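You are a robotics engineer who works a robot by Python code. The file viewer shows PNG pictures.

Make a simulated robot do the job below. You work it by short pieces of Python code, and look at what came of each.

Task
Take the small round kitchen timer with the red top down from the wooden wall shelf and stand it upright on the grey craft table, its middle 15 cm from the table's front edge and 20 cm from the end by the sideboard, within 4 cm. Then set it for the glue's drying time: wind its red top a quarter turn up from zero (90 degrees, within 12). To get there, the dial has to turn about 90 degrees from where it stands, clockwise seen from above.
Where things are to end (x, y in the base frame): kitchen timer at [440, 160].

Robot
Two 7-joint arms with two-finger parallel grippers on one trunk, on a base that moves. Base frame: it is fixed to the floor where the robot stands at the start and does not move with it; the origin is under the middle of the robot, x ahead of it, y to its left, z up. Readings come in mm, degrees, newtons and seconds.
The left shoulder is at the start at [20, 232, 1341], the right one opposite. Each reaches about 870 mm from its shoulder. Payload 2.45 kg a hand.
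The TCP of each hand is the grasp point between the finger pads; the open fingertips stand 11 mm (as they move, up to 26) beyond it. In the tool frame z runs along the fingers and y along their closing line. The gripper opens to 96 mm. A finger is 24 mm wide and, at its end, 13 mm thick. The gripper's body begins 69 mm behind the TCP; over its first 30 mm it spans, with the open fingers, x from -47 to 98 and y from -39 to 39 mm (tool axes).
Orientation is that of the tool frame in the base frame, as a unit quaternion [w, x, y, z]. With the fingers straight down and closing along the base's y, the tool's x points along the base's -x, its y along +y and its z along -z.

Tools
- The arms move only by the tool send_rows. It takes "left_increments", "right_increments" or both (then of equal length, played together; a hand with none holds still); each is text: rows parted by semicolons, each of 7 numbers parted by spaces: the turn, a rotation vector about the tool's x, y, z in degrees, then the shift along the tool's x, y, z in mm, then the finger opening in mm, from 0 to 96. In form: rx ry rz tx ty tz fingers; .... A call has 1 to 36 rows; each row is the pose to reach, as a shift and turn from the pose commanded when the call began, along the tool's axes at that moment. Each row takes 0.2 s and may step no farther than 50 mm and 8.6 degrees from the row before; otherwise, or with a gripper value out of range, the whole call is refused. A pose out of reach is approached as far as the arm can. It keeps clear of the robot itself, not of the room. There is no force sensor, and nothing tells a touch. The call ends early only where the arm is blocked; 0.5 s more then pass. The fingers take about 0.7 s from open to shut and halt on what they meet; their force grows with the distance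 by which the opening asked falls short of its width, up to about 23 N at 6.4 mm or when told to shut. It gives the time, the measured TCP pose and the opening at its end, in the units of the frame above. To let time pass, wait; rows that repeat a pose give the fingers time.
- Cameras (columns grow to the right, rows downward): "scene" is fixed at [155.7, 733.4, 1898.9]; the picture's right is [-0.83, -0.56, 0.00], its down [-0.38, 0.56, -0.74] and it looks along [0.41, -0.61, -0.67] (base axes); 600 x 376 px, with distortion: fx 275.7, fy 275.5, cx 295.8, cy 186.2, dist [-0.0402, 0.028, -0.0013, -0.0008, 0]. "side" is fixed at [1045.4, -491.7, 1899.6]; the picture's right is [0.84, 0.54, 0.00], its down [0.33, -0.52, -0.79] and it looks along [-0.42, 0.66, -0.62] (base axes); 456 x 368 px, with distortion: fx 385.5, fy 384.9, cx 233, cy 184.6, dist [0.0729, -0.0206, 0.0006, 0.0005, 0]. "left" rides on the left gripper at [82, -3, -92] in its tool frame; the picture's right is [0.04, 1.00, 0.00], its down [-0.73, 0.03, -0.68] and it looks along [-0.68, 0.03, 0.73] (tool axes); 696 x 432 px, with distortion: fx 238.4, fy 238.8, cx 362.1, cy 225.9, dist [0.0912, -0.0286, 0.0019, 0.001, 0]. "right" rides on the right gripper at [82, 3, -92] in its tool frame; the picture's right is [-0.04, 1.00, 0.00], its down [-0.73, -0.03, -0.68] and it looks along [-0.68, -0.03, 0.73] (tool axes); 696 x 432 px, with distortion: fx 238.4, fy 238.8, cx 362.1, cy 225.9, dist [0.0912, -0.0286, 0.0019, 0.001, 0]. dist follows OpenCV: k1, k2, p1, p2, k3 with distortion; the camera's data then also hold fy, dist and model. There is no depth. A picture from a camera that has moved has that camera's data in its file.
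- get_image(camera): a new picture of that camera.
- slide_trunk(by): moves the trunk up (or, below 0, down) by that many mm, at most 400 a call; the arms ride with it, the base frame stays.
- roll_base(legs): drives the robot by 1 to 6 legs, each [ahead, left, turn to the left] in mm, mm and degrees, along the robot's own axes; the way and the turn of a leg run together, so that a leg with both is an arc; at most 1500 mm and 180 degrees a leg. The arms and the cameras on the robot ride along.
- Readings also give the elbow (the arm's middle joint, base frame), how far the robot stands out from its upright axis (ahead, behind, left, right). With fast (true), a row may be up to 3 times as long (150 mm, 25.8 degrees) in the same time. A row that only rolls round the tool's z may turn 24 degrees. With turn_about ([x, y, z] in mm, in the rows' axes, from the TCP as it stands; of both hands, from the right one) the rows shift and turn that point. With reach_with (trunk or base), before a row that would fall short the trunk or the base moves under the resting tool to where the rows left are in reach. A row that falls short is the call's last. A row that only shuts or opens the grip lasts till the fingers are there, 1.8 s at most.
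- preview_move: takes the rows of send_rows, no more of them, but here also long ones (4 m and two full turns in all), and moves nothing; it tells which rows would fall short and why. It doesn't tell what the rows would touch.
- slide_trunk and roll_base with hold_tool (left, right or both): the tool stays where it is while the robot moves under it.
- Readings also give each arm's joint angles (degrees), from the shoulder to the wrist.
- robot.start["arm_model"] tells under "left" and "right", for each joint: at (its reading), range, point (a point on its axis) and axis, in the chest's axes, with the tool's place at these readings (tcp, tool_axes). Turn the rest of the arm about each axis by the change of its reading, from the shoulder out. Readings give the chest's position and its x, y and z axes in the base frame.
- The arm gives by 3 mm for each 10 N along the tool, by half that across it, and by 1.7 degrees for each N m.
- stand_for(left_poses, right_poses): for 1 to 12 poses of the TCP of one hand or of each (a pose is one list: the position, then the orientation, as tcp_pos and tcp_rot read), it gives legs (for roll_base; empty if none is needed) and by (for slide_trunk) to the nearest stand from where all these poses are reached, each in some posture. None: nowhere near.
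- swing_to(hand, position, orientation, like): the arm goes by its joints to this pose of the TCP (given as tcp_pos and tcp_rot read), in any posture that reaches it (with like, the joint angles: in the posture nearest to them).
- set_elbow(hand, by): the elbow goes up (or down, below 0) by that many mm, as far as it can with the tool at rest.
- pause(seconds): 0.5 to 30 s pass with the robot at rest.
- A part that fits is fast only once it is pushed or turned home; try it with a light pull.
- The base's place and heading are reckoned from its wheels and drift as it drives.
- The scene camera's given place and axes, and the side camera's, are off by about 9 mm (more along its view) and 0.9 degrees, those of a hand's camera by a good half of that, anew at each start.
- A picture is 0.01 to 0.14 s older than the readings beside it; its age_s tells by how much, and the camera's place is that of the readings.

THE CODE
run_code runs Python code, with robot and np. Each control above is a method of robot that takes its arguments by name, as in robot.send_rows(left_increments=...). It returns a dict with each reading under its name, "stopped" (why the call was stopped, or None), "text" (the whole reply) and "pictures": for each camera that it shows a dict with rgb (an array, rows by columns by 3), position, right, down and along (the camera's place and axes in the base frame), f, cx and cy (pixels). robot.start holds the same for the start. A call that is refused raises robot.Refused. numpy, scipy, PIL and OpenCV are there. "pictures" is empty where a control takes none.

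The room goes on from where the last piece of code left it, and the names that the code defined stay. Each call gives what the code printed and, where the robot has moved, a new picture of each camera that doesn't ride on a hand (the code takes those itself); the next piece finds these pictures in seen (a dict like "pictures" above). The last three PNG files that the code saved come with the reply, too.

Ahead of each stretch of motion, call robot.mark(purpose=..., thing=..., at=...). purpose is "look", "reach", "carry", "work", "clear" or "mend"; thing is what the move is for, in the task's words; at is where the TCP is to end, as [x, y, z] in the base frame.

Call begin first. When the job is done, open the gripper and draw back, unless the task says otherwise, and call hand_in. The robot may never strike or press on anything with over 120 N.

Request:
begin()

```text
The code runs in /workdir/runs/start0.
time: 0.0
left_tcp_pos: [278.7, 144.6, 1595.4]
left_tcp_rot: [0.0, 0.0, 1.0, 0.0]
left_grip_width: 95.9
left_joint angles: [165.1, 27.7, -111.6, 82.9, -26.7, 115.2, -123.0]
left_elbow: [110.9, 368.6, 1645.1]
right_tcp_pos: [423.4, -162.2, 1469.8]
right_tcp_rot: [0.0, 0.001, 1.0, 0.001]
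right_grip_width: 96.0
right_joint angles: [130.7, 33.1, -90.5, 85.6, -56.0, 112.9, -120.6]
right_elbow: [251.4, -393.4, 1541.5]
trunk travel left (down, up): [-508.0, 59.0]
robot x, y, heading: [1.4, 0.3, 0.4]
stands out: [474.0, 310.0, 446.0, 463.0]
chest position: [4.4, 0.3, 1340.4]
chest axes: [[1.0, 0.0, -0.0046], [0.0, 1.0, 0.0002], [0.0046, -0.0002, 1.0]]
at 0 s; pictures: scene, side
```

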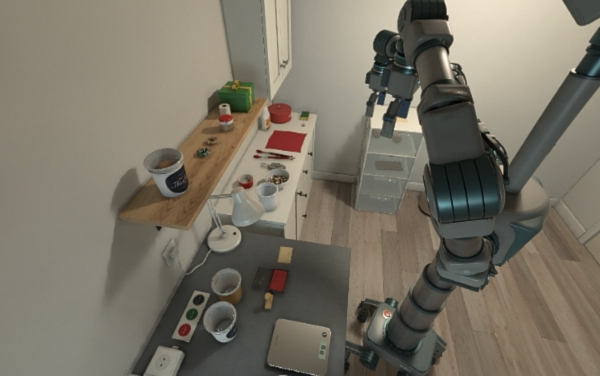

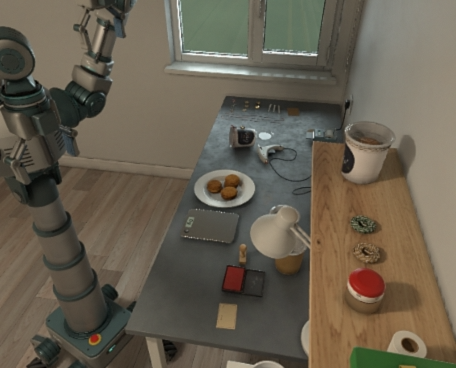

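```python
from PIL import Image
import cv2
print(robot.start.keys())
for k,v in robot.start.items():
    if k not in('pictures',): print(k, v)
P=robot.start['pictures']
for k,v in P.items():
    print(k,{a:b for a,b in v.items() if a!='rgb'})
def save(p,name,s=2,box=None):
    im=Image.fromarray(p['rgb'])
    if box: im=im.crop(box)
    im=im.resize((int(im.width*s),int(im.height*s)),Image.BICUBIC); im.save(name)
save(P['scene'],'a.png',3)
save(P['side'],'b.png',3)
```

```text
dict_keys(['stopped', 'text', 'time', 'left_tcp_pos', 'left_tcp_rot', 'left_grip_width', 'left_joint angles', 'left_elbow', 'right_tcp_pos', 'right_tcp_rot', 'right_grip_width', 'right_joint angles', 'right_elbow', 'trunk travel left (down, up)', 'robot x, y, heading', 'stands out', 'chest position', 'chest axes', 'pictures', 'arm_model'])
stopped None
text time: 0.0
left_tcp_pos: [278.7, 144.6, 1595.4]
left_tcp_rot: [0.0, 0.0, 1.0, 0.0]
left_grip_width: 95.9
left_joint angles: [165.1, 27.7, -111.6, 82.9, -26.7, 115.2, -123.0]
left_elbow: [110.9, 368.6, 1645.1]
right_tcp_pos: [423.4, -162.2, 1469.8]
right_tcp_rot: [0.0, 0.001, 1.0, 0.001]
right_grip_width: 96.0
right_joint angles: [130.7, 33.1, -90.5, 85.6, -56.0, 112.9, -120.6]
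right_elbow: [251.4, -393.4, 1541.5]
trunk travel left (down, up): [-508.0, 59.0]
robot x, y, heading: [1.4, 0.3, 0.4]
stands out: [474.0, 310.0, 446.0, 463.0]
chest position: [4.4, 0.3, 1340.4]
chest axes: [[1.0, 0.0, -0.0046], [0.0, 1.0, 0.0002], [0.0046, -0.0002, 1.0]]
time 0.0
left_tcp_pos [278.7, 144.6, 1595.4]
left_tcp_rot [0.0, 0.0, 1.0, 0.0]
left_grip_width 95.9
left_joint angles [165.1, 27.7, -111.6, 82.9, -26.7, 115.2, -123.0]
left_elbow [110.9, 368.6, 1645.1]
right_tcp_pos [423.4, -162.2, 1469.8]
right_tcp_rot [0.0, 0.001, 1.0, 0.001]
right_grip_width 96.0
right_joint angles [130.7, 33.1, -90.5, 85.6, -56.0, 112.9, -120.6]
right_elbow [251.4, -393.4, 1541.5]
trunk travel left (down, up) [-508.0, 59.0]
robot x, y, heading [1.4, 0.3, 0.4]
stands out [474.0, 310.0, 446.0, 463.0]
chest position [4.4, 0.3, 1340.4]
chest axes [[1.0, 0.0, -0.0046], [0.0, 1.0, 0.0002], [0.0046, -0.0002, 1.0]]
arm_model {'left': {'at': [165.13, 27.74, -111.58, 82.86, -26.75, 115.19, -123.0], 'range': [[-66.0, 170.0], [-23.0, 147.0], [-147.0, 147.0], [2.0, 144.0], [-164.0, 164.0], [-115.0, 115.0], [-172.0, 172.0]], 'point': [[16.2, 161.7, 1.2], [16.2, 232.7, 1.2], [39.3, 280.6, 89.3], [107.5, 367.4, 304.9], [162.1, 307.7, 373.0], [267.7, 144.3, 465.5], [268.1, 144.2, 410.5]], 'axis': [[0.0, -1.0, 0.0002], [-0.9672, 0.0001, 0.2539], [-0.2247, -0.4657, -0.8559], [0.856, 0.3254, -0.4018], [-0.49, 0.7587, -0.4293], [0.8387, 0.5446, 0.0052], [-0.0066, 0.0006, 1.0]], 'slides': [False, False, False, False, False, False, False], 'tcp': [269.1, 144.1, 258.9], 'tool_axes': [[-1.0, 0.0001, -0.0066], [0.0001, 1.0, -0.0006], [0.0066, -0.0006, -1.0]]}, 'right': {'at': [130.75, 33.11, -90.47, 85.55, -56.02, 112.88, -120.62], 'range': [[-66.0, 170.0], [-23.0, 147.0], [-147.0, 147.0], [2.0, 144.0], [-164.0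, 164.0], [-115.0, 115.0], [-172.0, 172.0]], 'point': [[16.2, -161.1, 1.3], [16.2, -232.1, 1.3], [81.3, -288.4, 57.8], [246.1, -394.1, 200.3], [311.6, -332.3, 255.9], [412.0, -161.5, 340.6], [412.4, -161.5, 285.6]], 'axis': [[0.0, -1.0, 0.0002], [0.6549, -0.0001, -0.7558], [0.633, -0.5462, 0.5486], [-0.6515, 0.007, 0.7586], [0.466, 0.7927, 0.3929], [-0.8605, 0.5094, -0.007], [0.0083, 0.0003, -1.0]], 'slides': [False, False, False, False, False, False, False], 'tcp': [413.7, -161.5, 134.0], 'tool_axes': [[-1.0, 0.0, -0.0083], [0.0, 1.0, 0.0003], [0.0083, 0.0003, -1.0]]}}
scene {'position': array([ 155.7,  733.4, 1898.9]), 'right': array([-0.8289, -0.5593,  0.    ]), 'down': array([-0.3769,  0.5585, -0.7389]), 'along': array([ 0.4133, -0.6125, -0.6738]), 'f': 275.7, 'cx': 295.8, 'cy': 186.2, 'fy': 275.5, 'dist': array([-0.0402,  0.028 , -0.0013, -0.0008,  0.    ]), 'model': 'radial', 'age_s': 0.045}
right {'position': array([ 342. , -159. , 1561.3]), 'right': array([ 3.900e-02,  9.992e-01, -4.000e-04]), 'down': array([ 0.7328, -0.0283,  0.6797]), 'along': array([ 0.6792, -0.0268, -0.7334]), 'f': 238.4, 'cx': 362.1, 'cy': 225.9, 'fy': 238.8, 'dist': array([ 0.0912, -0.0286,  0.0019,  0.001 ,  0.    ]), 'model': 'radial', 'age_s': 0.027}
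left {'position': array([ 198.1,  140.8, 1687.9]), 'right': array([-3.990e-02,  9.992e-01,  5.000e-04]), 'down': array([0.7339, 0.0289, 0.6785]), 'along': array([ 0.678 ,  0.0275, -0.7345]), 'f': 238.4, 'cx': 362.1, 'cy': 225.9, 'fy': 238.8, 'dist': array([ 0.0912, -0.0286,  0.0019,  0.001 ,  0.    ]), 'model': 'radial', 'age_s': 0.032}
side {'position': array([1045.4, -491.7, 1899.6]), 'right': array([0.8422, 0.5391, 0.    ]), 'down': array([ 0.3332, -0.5206, -0.7861]), 'along': array([-0.4238,  0.6621, -0.6181]), 'f': 385.5, 'cx': 233.0, 'cy': 184.6, 'fy': 384.9, 'dist': array([ 0.0729, -0.0206,  0.0006,  0.0005,  0.    ]), 'model': 'radial', 'age_s': 0.015}
at 0 s; pictures: a.png, b.png
```

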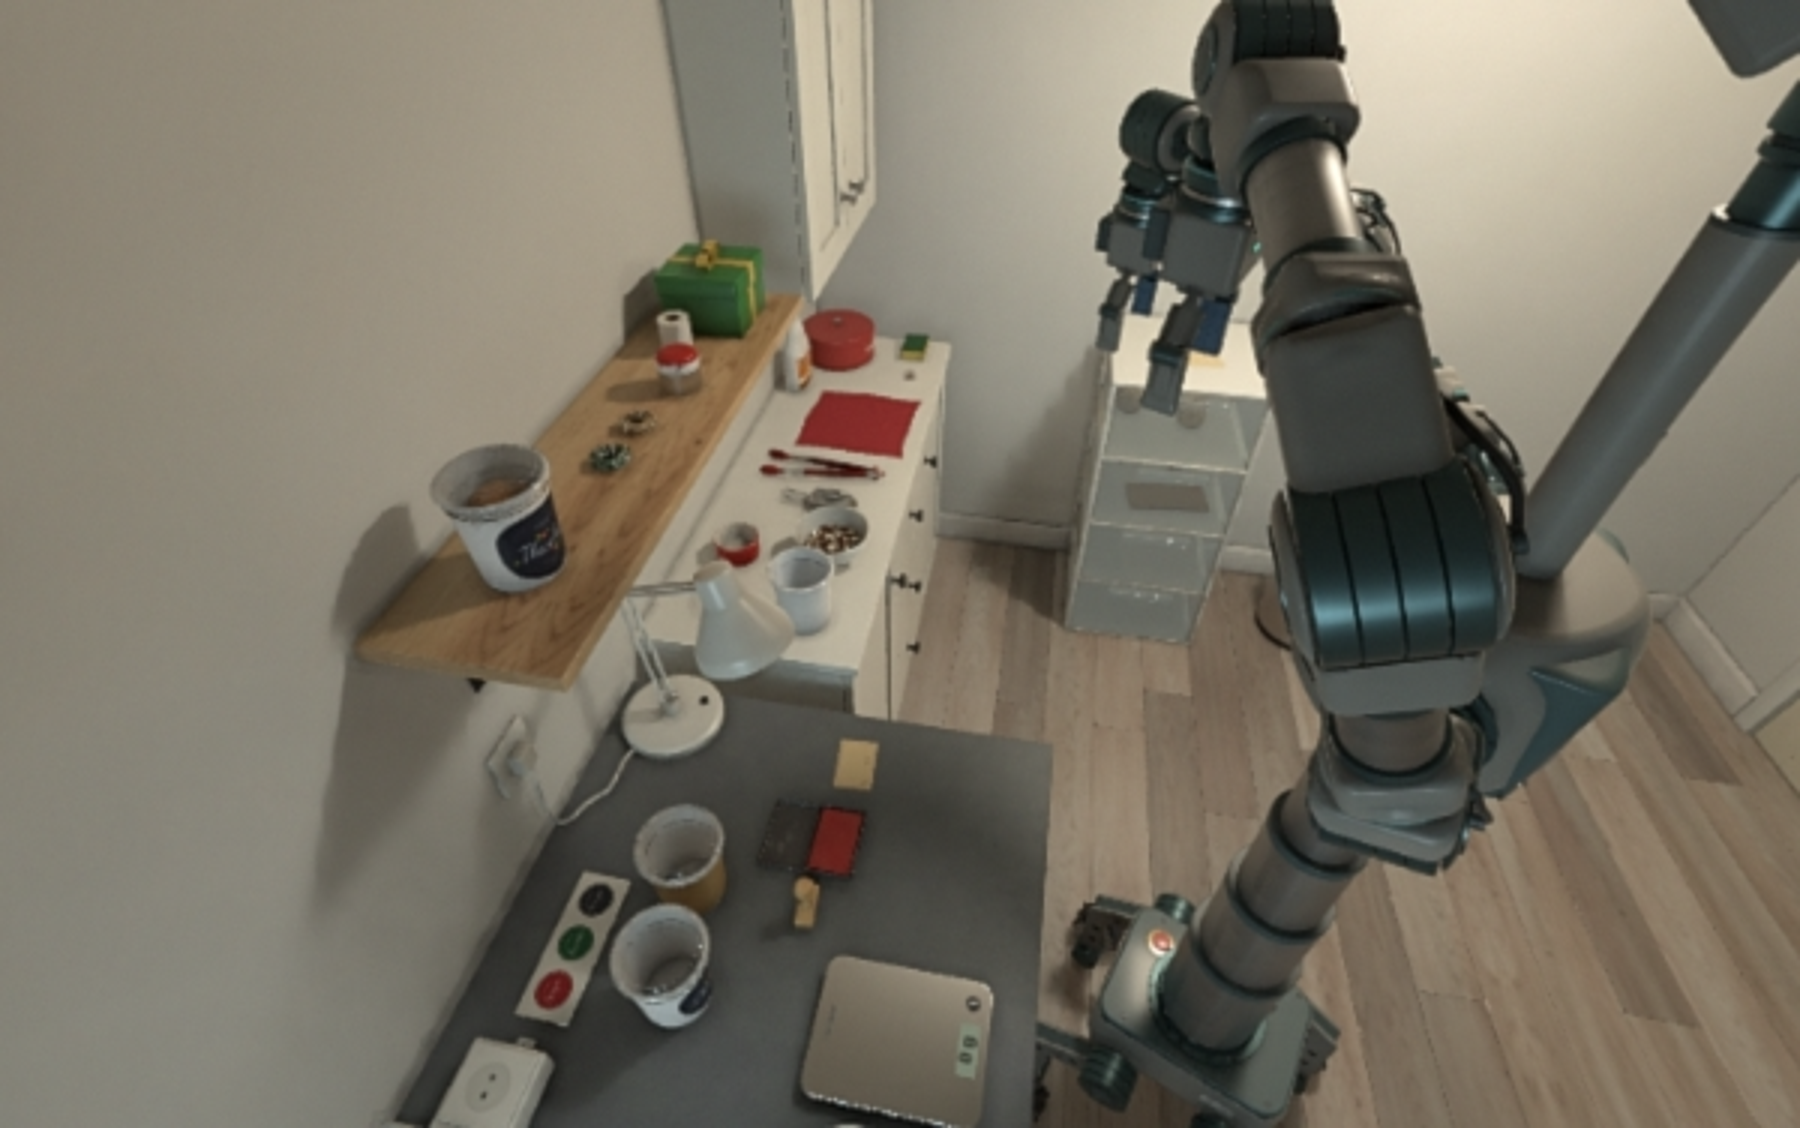

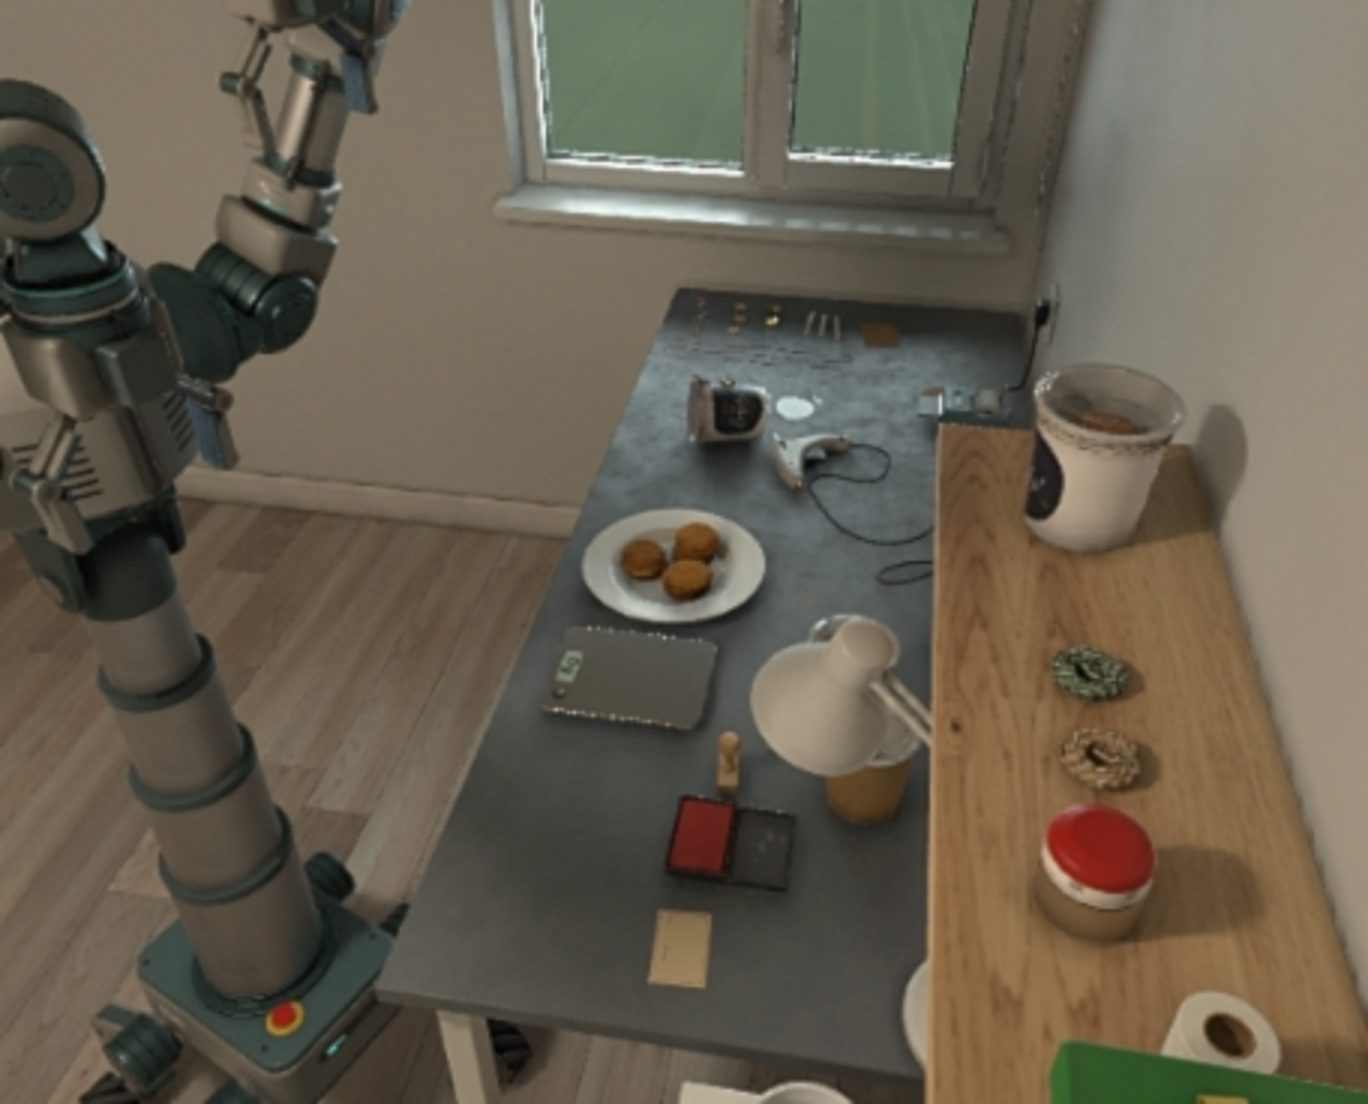

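```python
save(P['left'],'a.png',2)
save(P['right'],'b.png',2)
A=Image.fromarray(P['side']['rgb']).crop((330,250,410,330)).resize((800,800),Image.BICUBIC)
B=Image.fromarray(P['scene']['rgb']).crop((196,90,256,150)).resize((800,800),Image.BICUBIC)
C=Image.new('RGB',(1600,800)); C.paste(A,(0,0)); C.paste(B,(800,0)); C.save('c.png')
```

```text
at 0 s; pictures: a.png, b.png, c.png
```

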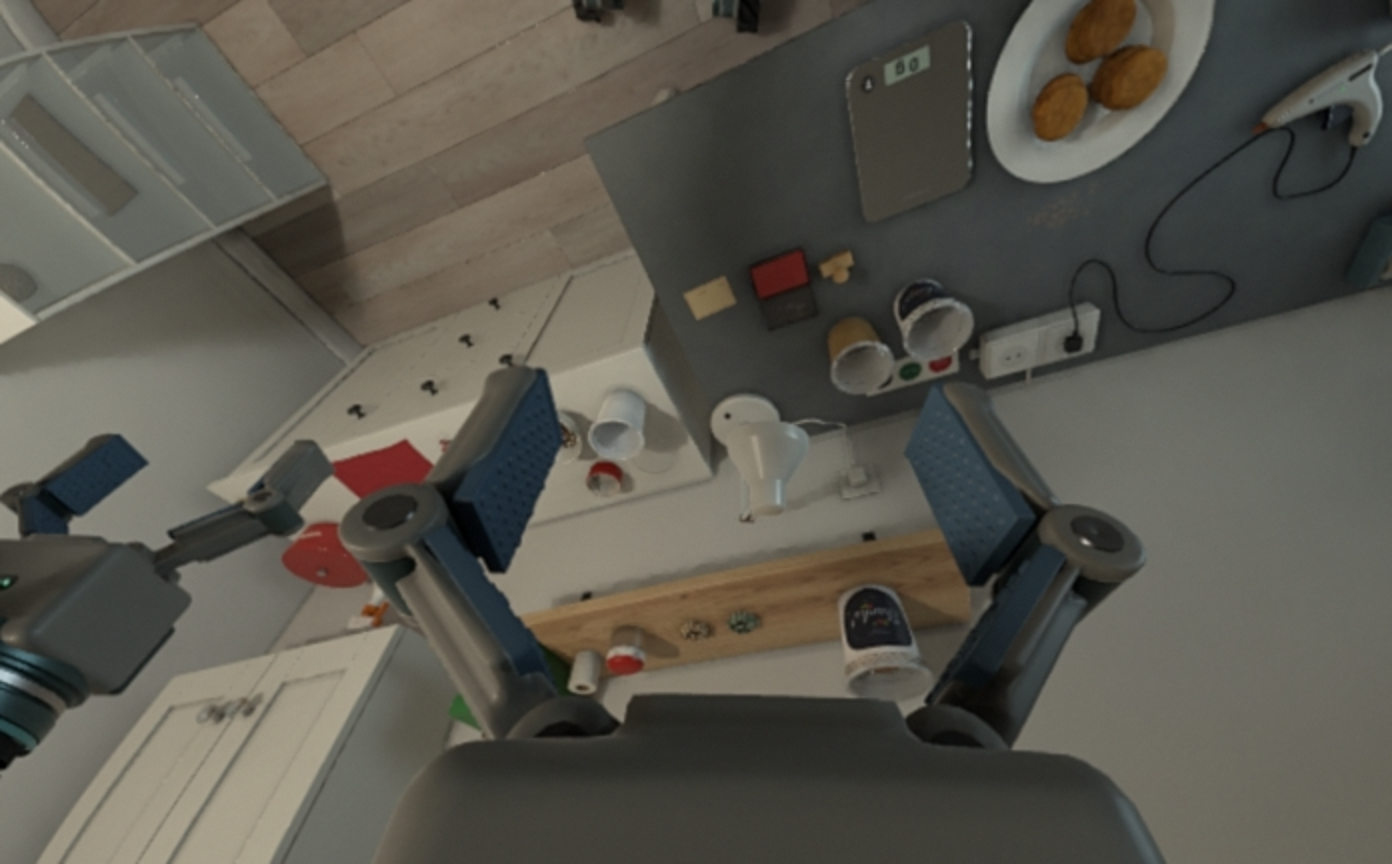

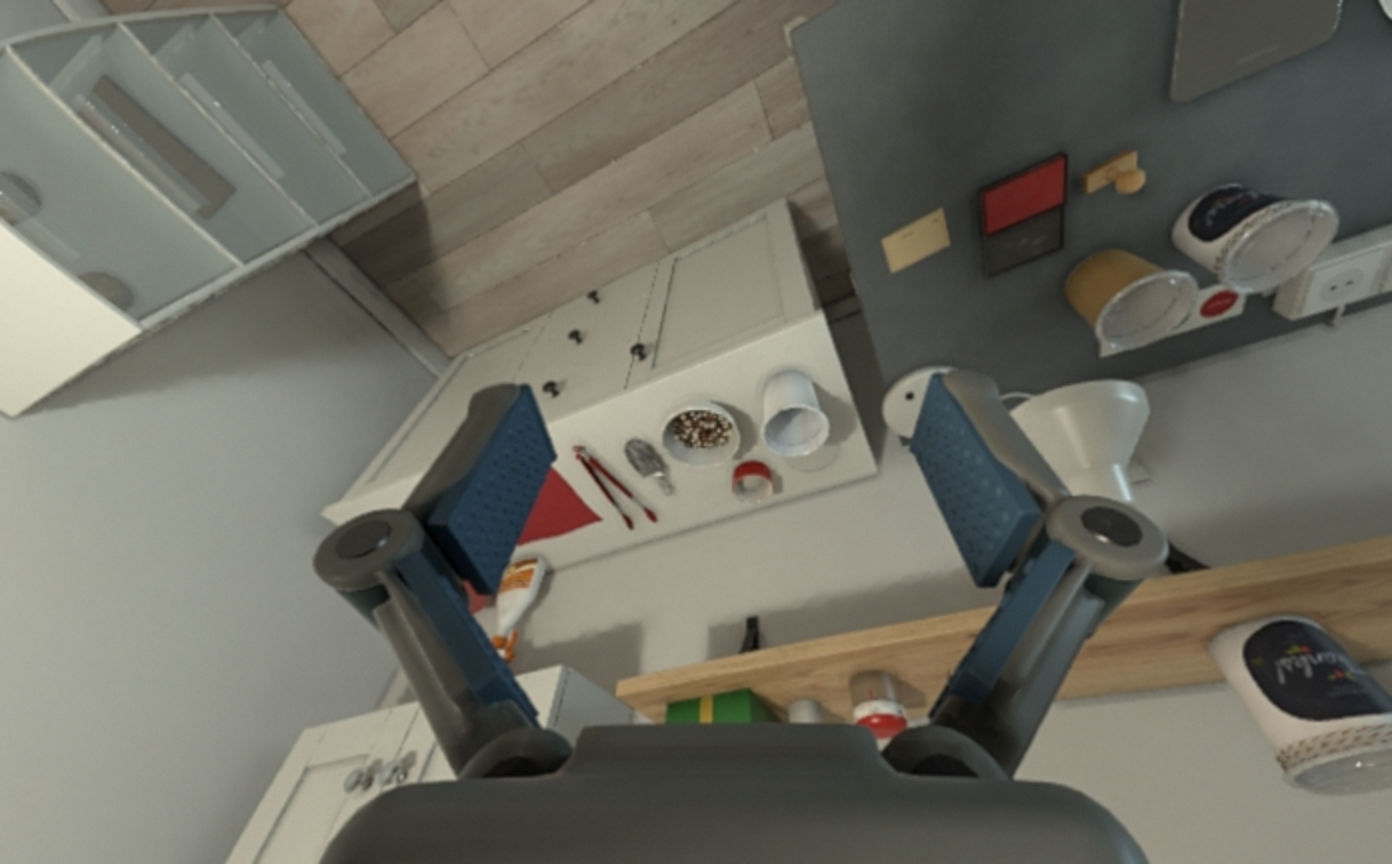

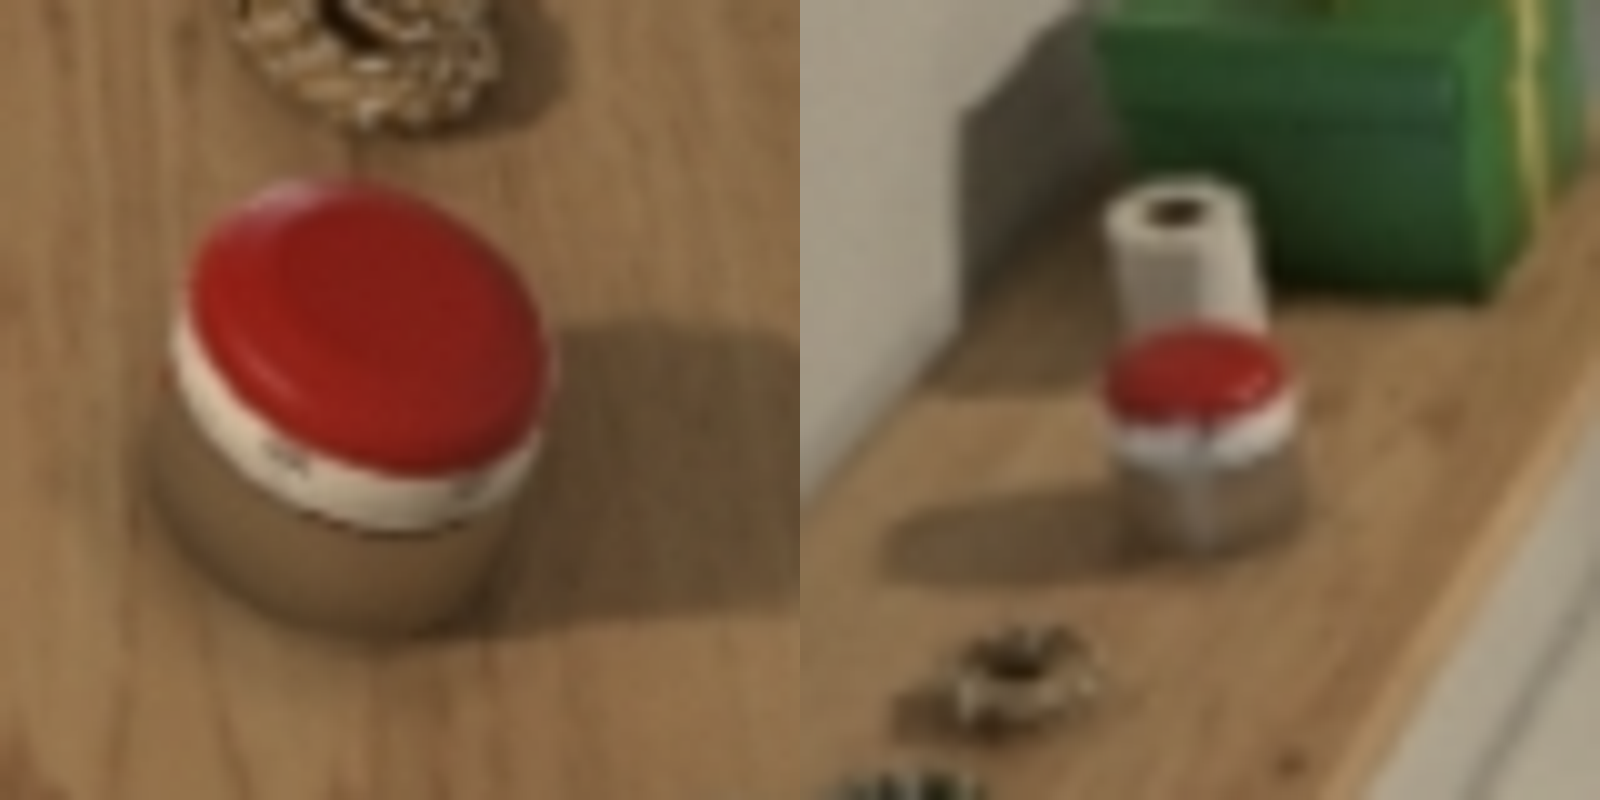

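```python
from scipy.spatial.transform import Rotation as Rot
def Kof(p): return np.array([[p['f'],0,p['cx']],[0,p.get('fy',p['f']),p['cy']],[0,0,1.]])
def Rof(p):
    M=np.array([p['right'],p['down'],p['along']],float)
    U,_,Vt=np.linalg.svd(M); return U@Vt
def ray(p,u,v):
    n=cv2.undistortPointsIter(np.array([[[u,v]]],float),Kof(p),np.array(p['dist'],float),None,None,(3,100,1e-10))[0,0]
    d=Rof(p).T@np.array([n[0],n[1],1]); return np.array(p['position'],float),d/np.linalg.norm(d)
def proj(p,X):
    X=np.atleast_2d(np.array(X,float)); c=(X-p['position'])@Rof(p).T
    return cv2.projectPoints(c,np.zeros(3),np.zeros(3),Kof(p),np.array(p['dist'],float))[0][:,0]
def tri(obs):
    A=np.zeros((3,3));b=np.zeros(3);R=[]
    for p,u,v in obs:
        o,d=ray(p,u,v); M=np.eye(3)-np.outer(d,d); A+=M;b+=M@o;R.append((o,M))
    X=np.linalg.solve(A,b); return X.round(1),[round(float(np.linalg.norm(M@(X-o))),1) for o,M in R]
def onz(p,u,v,z):
    o,d=ray(p,u,v); return (o+d*(z-o[2])/d[2]).round(1)
sc,sd,L0,R0=P['scene'],P['side'],P['left'],P['right']
def px(u,v,s): return ((u+.5)/s-.5,(v+.5)/s-.5)
print('timer top',tri([(sc,*px(678,353,3)),(sd,*px(1102,845,3)),(L0,*px(625,664,2))]))
print('timer top sc/sd',tri([(sc,*px(678,353,3)),(sd,*px(1102,845,3))]))
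print('table corner',tri([(sc,*px(1052,745,3)),(sd,*px(376,990,3)),(L0,*px(585,139,2)),(R0,*px(791,32,2))]))
print('note',tri([(sc,*px(857,765,3)),(sd,*px(680,948,3)),(L0,*px(710,298,2)),(R0,*px(916,240,2))]))
print('red pad',tri([(sc,*px(838,841,3)),(sd,*px(702,836,3)),(L0,*px(780,274,2)),(R0,*px(1023,194,2))]))
print('shelf corner front left',tri([(sc,*px(567,678,3)),(sd,*px(938,425,3))]))
print('green tie',tri([(sc,*px(610,457,3)),(sd,*px(1090,673,3)),(L0,*px(743,622,2))]))
print('tan tie',tri([(sc,*px(637,422,3)),(sd,*px(1100,758,3)),(L0,*px(696,630,2))]))
print('roll top',tri([(sc,*px(673,317,3)),(sd,*px(1230,1035,3))]))
print('shelf corner front right',tri([(sc,*px(802,297,3)),(R0,*px(618,694,2))]))
print('lamp top',tri([(sc,*px(712,570,3)),(sd,*px(866,637,3)),(L0,*px(768,508,2))]))
print('stamp top',tri([(sc,*px(803,886,3)),(sd,*px(729,742,3)),(L0,*px(841,274,2)),(R0,*px(1130,181,2))]))
```

```text
timer top (array([1007.9,   11. , 1327.6]), [6.6, 2.0, 6.0])
timer top sc/sd (array([1006.6,   14.9, 1323.3]), [2.5, 2.5])
table corner (array([378.7, -82.4, 752.6]), [0.4, 7.7, 3.2, 6.4])
note (array([628. , 129.3, 759.6]), [6.5, 6.0, 2.6, 8.0])
red pad (array([569.8, 261.8, 772.1]), [6.5, 4.5, 2.4, 7.0])
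shelf corner front left (array([ 704.3,  483.9, 1275.2]), [2.6, 2.6])
green tie (array([ 949.3,  204.5, 1282.6]), [6.4, 1.2, 6.0])
tan tie (array([ 982. ,  126. , 1281.6]), [5.9, 0.8, 5.7])
roll top (array([1098. ,  -66.2, 1320.9]), [2.2, 2.2])
shelf corner front right (array([1062.8, -337. , 1270.9]), [12.0, 12.0])
lamp top (array([ 757. ,  233.4, 1202. ]), [3.9, 1.4, 4.1])
stamp top (array([546.1, 363.9, 827.8]), [3.7, 5.2, 1.1, 7.0])
at 0 s; pictures: none, as the robot has not moved
```

```python
zt=757
print('table front edge')
for p,pts,s in [(sc,[(1052,745),(1035,1120)],3),(sd,[(376,990),(580,515),(678,289)],3),(L0,[(585,139),(870,0)],2)]:
    print([onz(p,*px(u,v,s),zt).tolist() for u,v in pts])
print('table end')
for p,pts,s in [(sc,[(1052,745),(725,700)],3),(sd,[(376,990),(920,1075)],3),(L0,[(585,139),(715,440)],2),(R0,[(791,32),(885,390)],2)]:
    print([onz(p,*px(u,v,s),zt).tolist() for u,v in pts])
print('shelf')
for p,pts,s in [(sc,[(567,678),(802,297),(357,650),(610,360)],3),(sd,[(938,425),(927,1100),(1190,447),(1365,980)],3),(L0,[(520,618),(940,528)],2),(R0,[(618,694),(1390,548)],2)]:
    print([onz(p,*px(u,v,s),1273).tolist() for u,v in pts])
for nm,p in P.items(): print(nm,proj(p,[[440,160,757]]))
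print('scale corners',[onz(L0,*px(u,v,2),770).tolist() for u,v in [(846,75),(970,20),(972,180),(865,222)]])
print('pad corners',[onz(L0,*px(u,v,2),765).tolist() for u,v in [(750,267),(805,248),(818,315),(768,331)]])
print('lamp shade',tri([(sc,*px(745,640,3)),(sd,*px(815,710,3))]), tri([(sc,*px(745,640,3)),(L0,*px(765,440,2)),(R0,*px(1075,420,2))]))
print('lamp base',tri([(sc,*px(703,700,3)),(L0,*px(727,415,2)),(R0,*px(909,396,2))]))
print('cabinet corner',tri([(sc,*px(815,298,3)),(L0,*px(397,627,2)),(R0,*px(563,667,2))]))
print('cup on shelf',tri([(sc,*px(492,478,3)),(sd,*px(1108,403,3))]))
print('gift',tri([(sc,*px(708,252,3)),(sd,*px(1225,1110,3))]))
```

```text
table front edge
[[378.0, -78.9, 757.0], [159.6, 416.4, 757.0]]
[[376.5, -90.0, 757.0], [35.0, 714.9, 757.0], [-302.0, 1521.5, 757.0]]
[[376.4, -78.3, 757.0], [202.9, 341.0, 757.0]]
table end
[[378.0, -78.9, 757.0], [888.5, 152.9, 757.0]]
[[376.5, -90.0, 757.0], [905.1, 137.6, 757.0]]
[[376.4, -78.3, 757.0], [1015.0, 148.7, 757.0]]
[[384.0, -79.6, 757.0], [927.0, 143.5, 757.0]]
shelf
[[703.3, 482.1, 1273.0], [1041.1, -311.5, 1273.0], [909.0, 578.5, 1273.0], [1149.0, 26.3, 1273.0]]
[[704.4, 490.5, 1273.0], [977.2, -157.2, 1273.0], [927.9, 582.8, 1273.0], [1160.9, 49.8, 1273.0]]
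[[972.3, -172.6, 1273.0], [708.6, 453.4, 1273.0]]
[[1089.0, -346.6, 1273.0], [750.8, 438.4, 1273.0]]
scene [[314.61152317 278.30752117]]
right [[487.4152757   38.42703334]]
left [[364.76029389  95.57177651]]
side [[188.92550429 283.79907832]]
scale corners [[280.5, 323.4, 770.0], [219.2, 480.7, 770.0], [409.7, 563.1, 770.0], [477.1, 402.6, 770.0]]
pad corners [[563.8, 204.5, 765.0], [525.7, 304.2, 765.0], [656.8, 352.4, 765.0], [696.2, 253.2, 765.0]]
lamp shade (array([ 717. ,  232.5, 1090.7]), [2.9, 2.9]) (array([ 718.5,  234.2, 1100.1]), [5.6, 8.4, 10.9])
lamp base (array([915.6, 180. , 779. ]), [9.0, 4.6, 10.0])
cabinet corner (array([1127.3, -454.6, 1205.8]), [10.6, 5.5, 8.0])
cup on shelf (array([ 874.5,  400. , 1395.4]), [3.8, 3.8])
gift (array([1096.6, -156.5, 1393. ]), [2.9, 2.9])
at 0 s; pictures: none, as the robot has not moved
```

```python
from PIL import ImageDraw
def crop(p,box,s,grid=10,gain=1.0,pts=None):
    a=np.clip(p['rgb'].astype(float)*gain,0,255).astype(np.uint8)
    im=Image.fromarray(a).crop(box); im=im.resize((im.width*s,im.height*s),Image.LANCZOS)
    d=ImageDraw.Draw(im)
    if grid:
        for u in range((box[0]//grid+1)*grid,box[2],grid):
            x=(u-box[0]+.5)*s; d.line([(x,0),(x,8)],fill=(0,255,255)); d.text((x+2,8),str(u),fill=(0,255,255))
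        for v in range((box[1]//grid+1)*grid,box[3],grid):
            y=(v-box[1]+.5)*s; d.line([(0,y),(8,y)],fill=(0,255,255)); d.text((10,y-5),str(v),fill=(0,255,255))
    if pts is not None:
        for q,c in pts:
            for u,v in np.atleast_2d(q):
                x=(u-box[0]+.5)*s;y=(v-box[1]+.5)*s; d.ellipse([x-1.2,y-1.2,x+1.2,y+1.2],fill=c)
    return im
def row(ims,name):
    W=sum(i.width for i in ims);H=max(i.height for i in ims);C=Image.new('RGB',(W,H));x=0
    for i in ims: C.paste(i,(x,0));x+=i.width
    C.save(name)
row([crop(R0,(415,325,465,380),14,gain=1.4),crop(L0,(293,303,333,348),17,gain=1.6)],'a.png')
row([crop(sc,(330,280,470,376),6,gain=1.6),crop(sd,(10,270,200,368),5,gain=1.8)],'b.png')
row([crop(sd,(0,0,150,200),5,gain=1.5),crop(sc,(350,10,450,150),7,gain=1.5)],'c.png')
cn=np.array([378,-82.]);ang=np.radians(22.9);nn=np.array([np.cos(ang),np.sin(ang)]);uu=np.array([-nn[1],nn[0]])
def ud(X): X=np.array(X)[:2]-cn; return (round(float(X@uu)),round(float(X@nn)))
def xy(u,d): return cn+u*uu+d*nn
for nm,o in [('sideboard top front left',[(sc,*px(858,670,3)),(L0,*px(643,346,2)),(R0,*px(822,310,2))]),
             ('sideboard top front right',[(sc,*px(949,343,3)),(L0,*px(207,488,2)),(R0,*px(323,513,2))]),
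             ('sideboard foot left',[(L0,*px(635,250,2)),(R0,*px(785,200,2))]),
             ('drawer unit foot',[(sc,*px(1066,630,3)),(L0,*px(328,183,2)),(R0,*px(415,178,2))]),
             ('estop',[(sc,*px(1160,940,3)),(sd,*px(285,1017,3))]),
             ]:
    X,e=tri(o);print(nm,X,e,ud(X))
print('drawer unit',ud(onz(sc,*px(1188,641,3),0)))
print('wheels',[onz(sc,*px(u,v,3),60) for u,v in[(1090,935),(1320,1050),(1040,1095)]],[onz(sd,*px(u,v,3),60) for u,v in[(510,1045),(395,920),(100,1095)]],[onz(L0,*px(u,v,2),60) for u,v in[(590,18),(748,28)]])
```

```text
sideboard top front left [724.7  -9.1 793.1] [5.4, 1.6, 4.0] (-68, 348)
sideboard top front right [ 1238.5 -1187.7   757.4] [9.0, 9.9, 8.8] (-1353, 362)
sideboard foot left [632.2 -53.1 524.9] [0.9, 0.9] (-72, 245)
drawer unit foot [  700.7 -1085.9   -55.3] [7.6, 4.6, 9.4] (-1050, -93)
estop [ 97.3 -58.5 404.8] [3.1, 3.1] (131, -249)
drawer unit (-1017, -468)
wheels [array([ 220.7, -162.9,   60. ]), array([-262.5, -205.7,   60. ]), array([172.8, 179.8,  60. ])] [array([227.9, 201.5,  60. ]), array([-103.1,  272.4,   60. ]), array([-269.7, -201.7,   60. ])] [array([ 263.5, -187.6,   60. ]), array([263.9, 201.4,  60. ])]
at 0 s; pictures: a.png, b.png, c.png
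```

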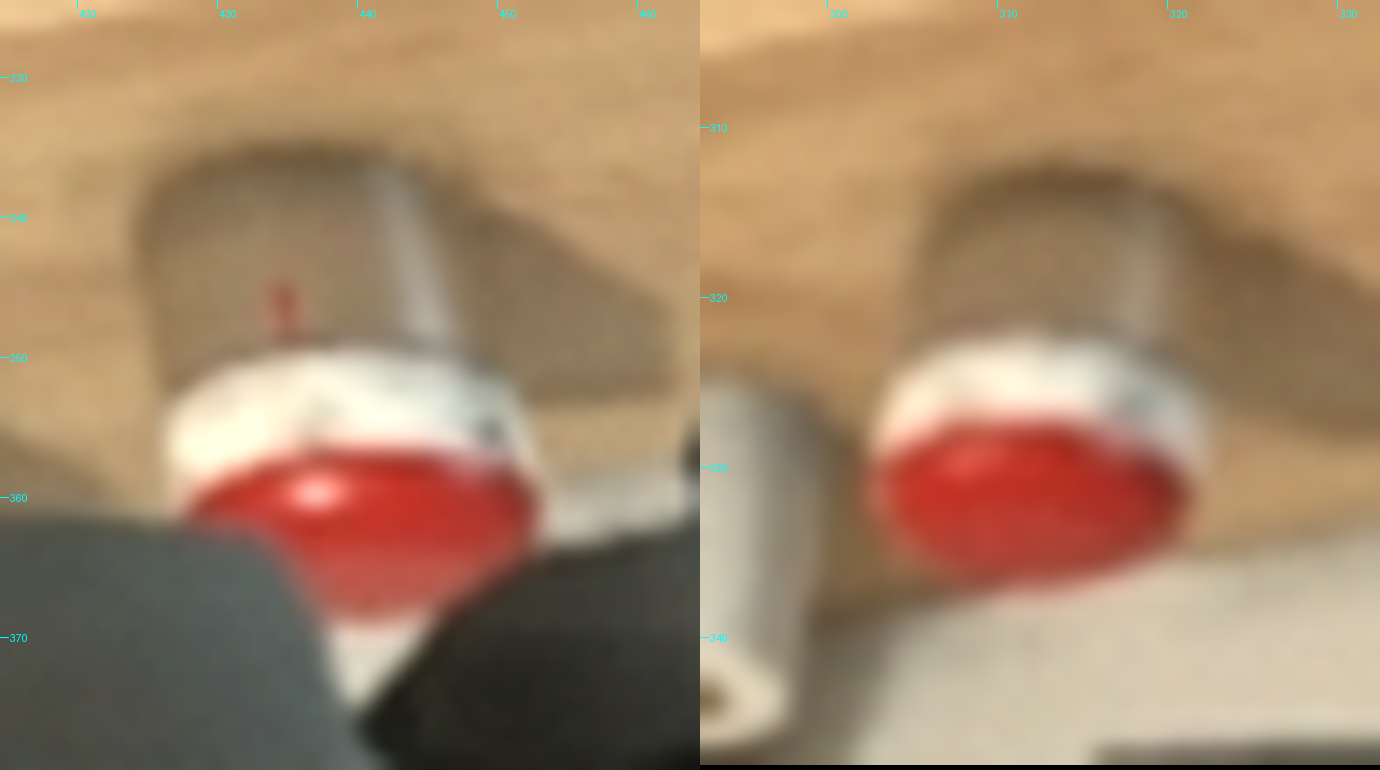

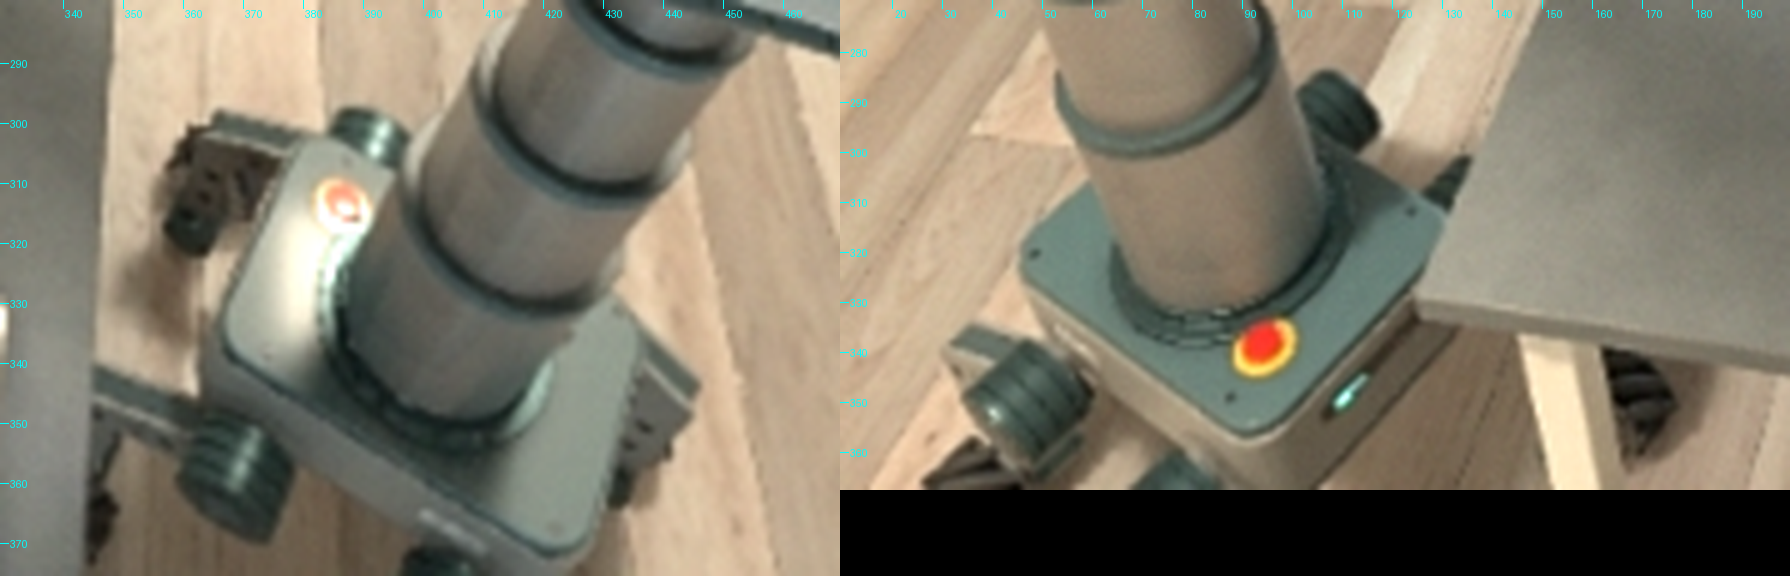

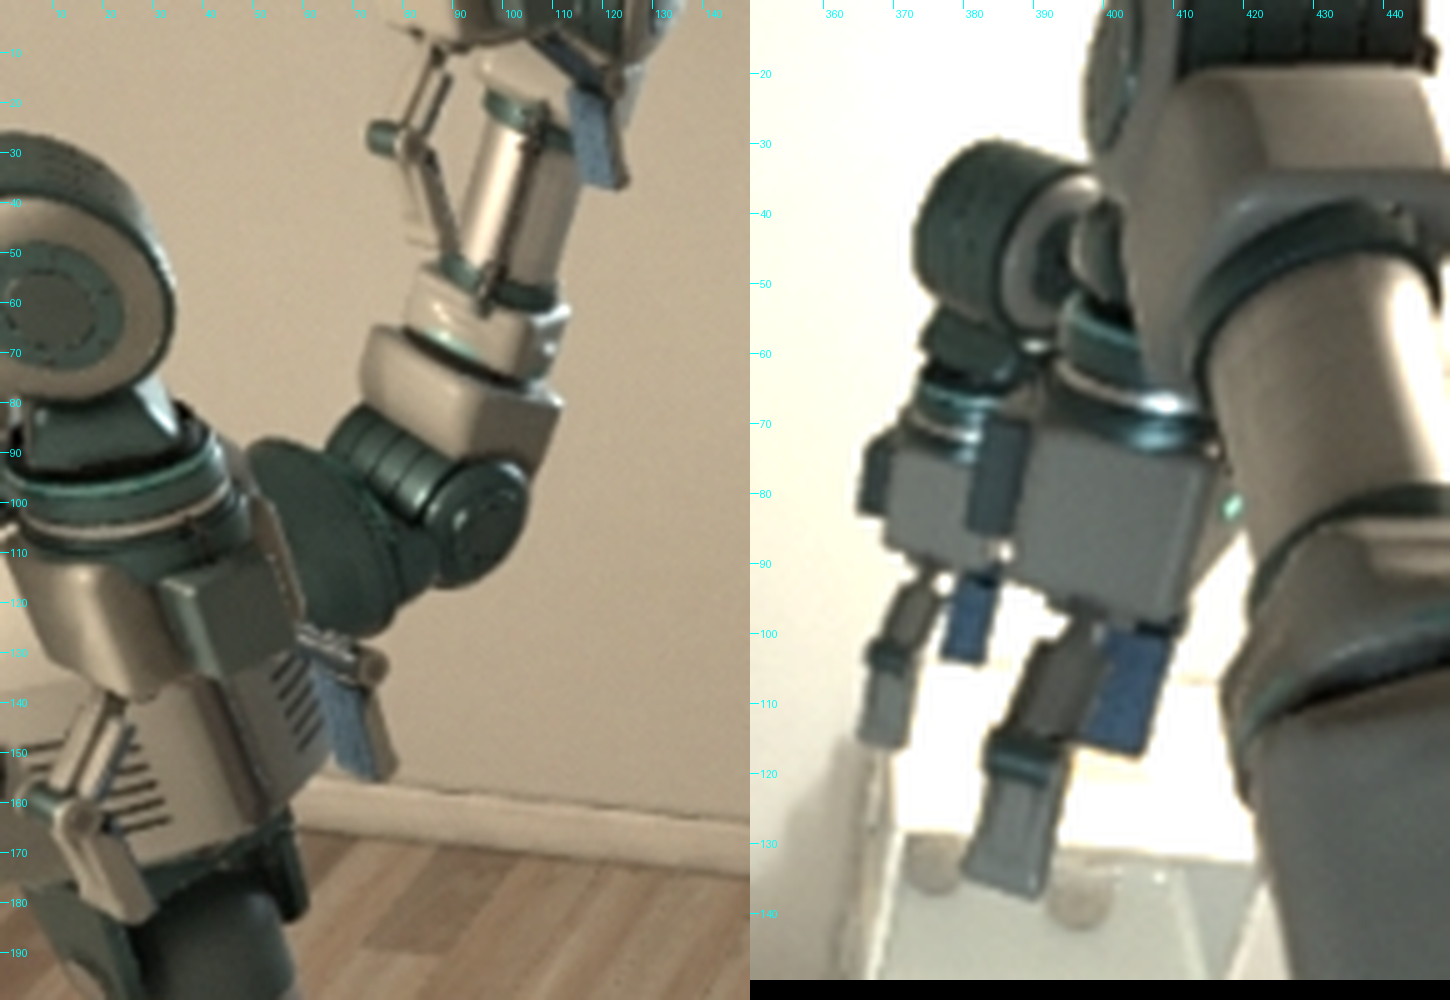

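```python
row([crop(sd,(338,260,394,320),14,gain=1.4,grid=5),crop(sc,(212,108,242,138),28,gain=1.4,grid=5)],'a.png')
row([crop(sd,(205,235,275,335),9,gain=1.5),crop(sc,(245,240,300,315),12,gain=1.5)],'b.png')
row([crop(L0,(335,115,435,175),9,gain=1.6),crop(R0,(435,65,585,145),6,gain=1.5)],'c.png')
```

```text
at 0 s; pictures: a.png, b.png, c.png
```

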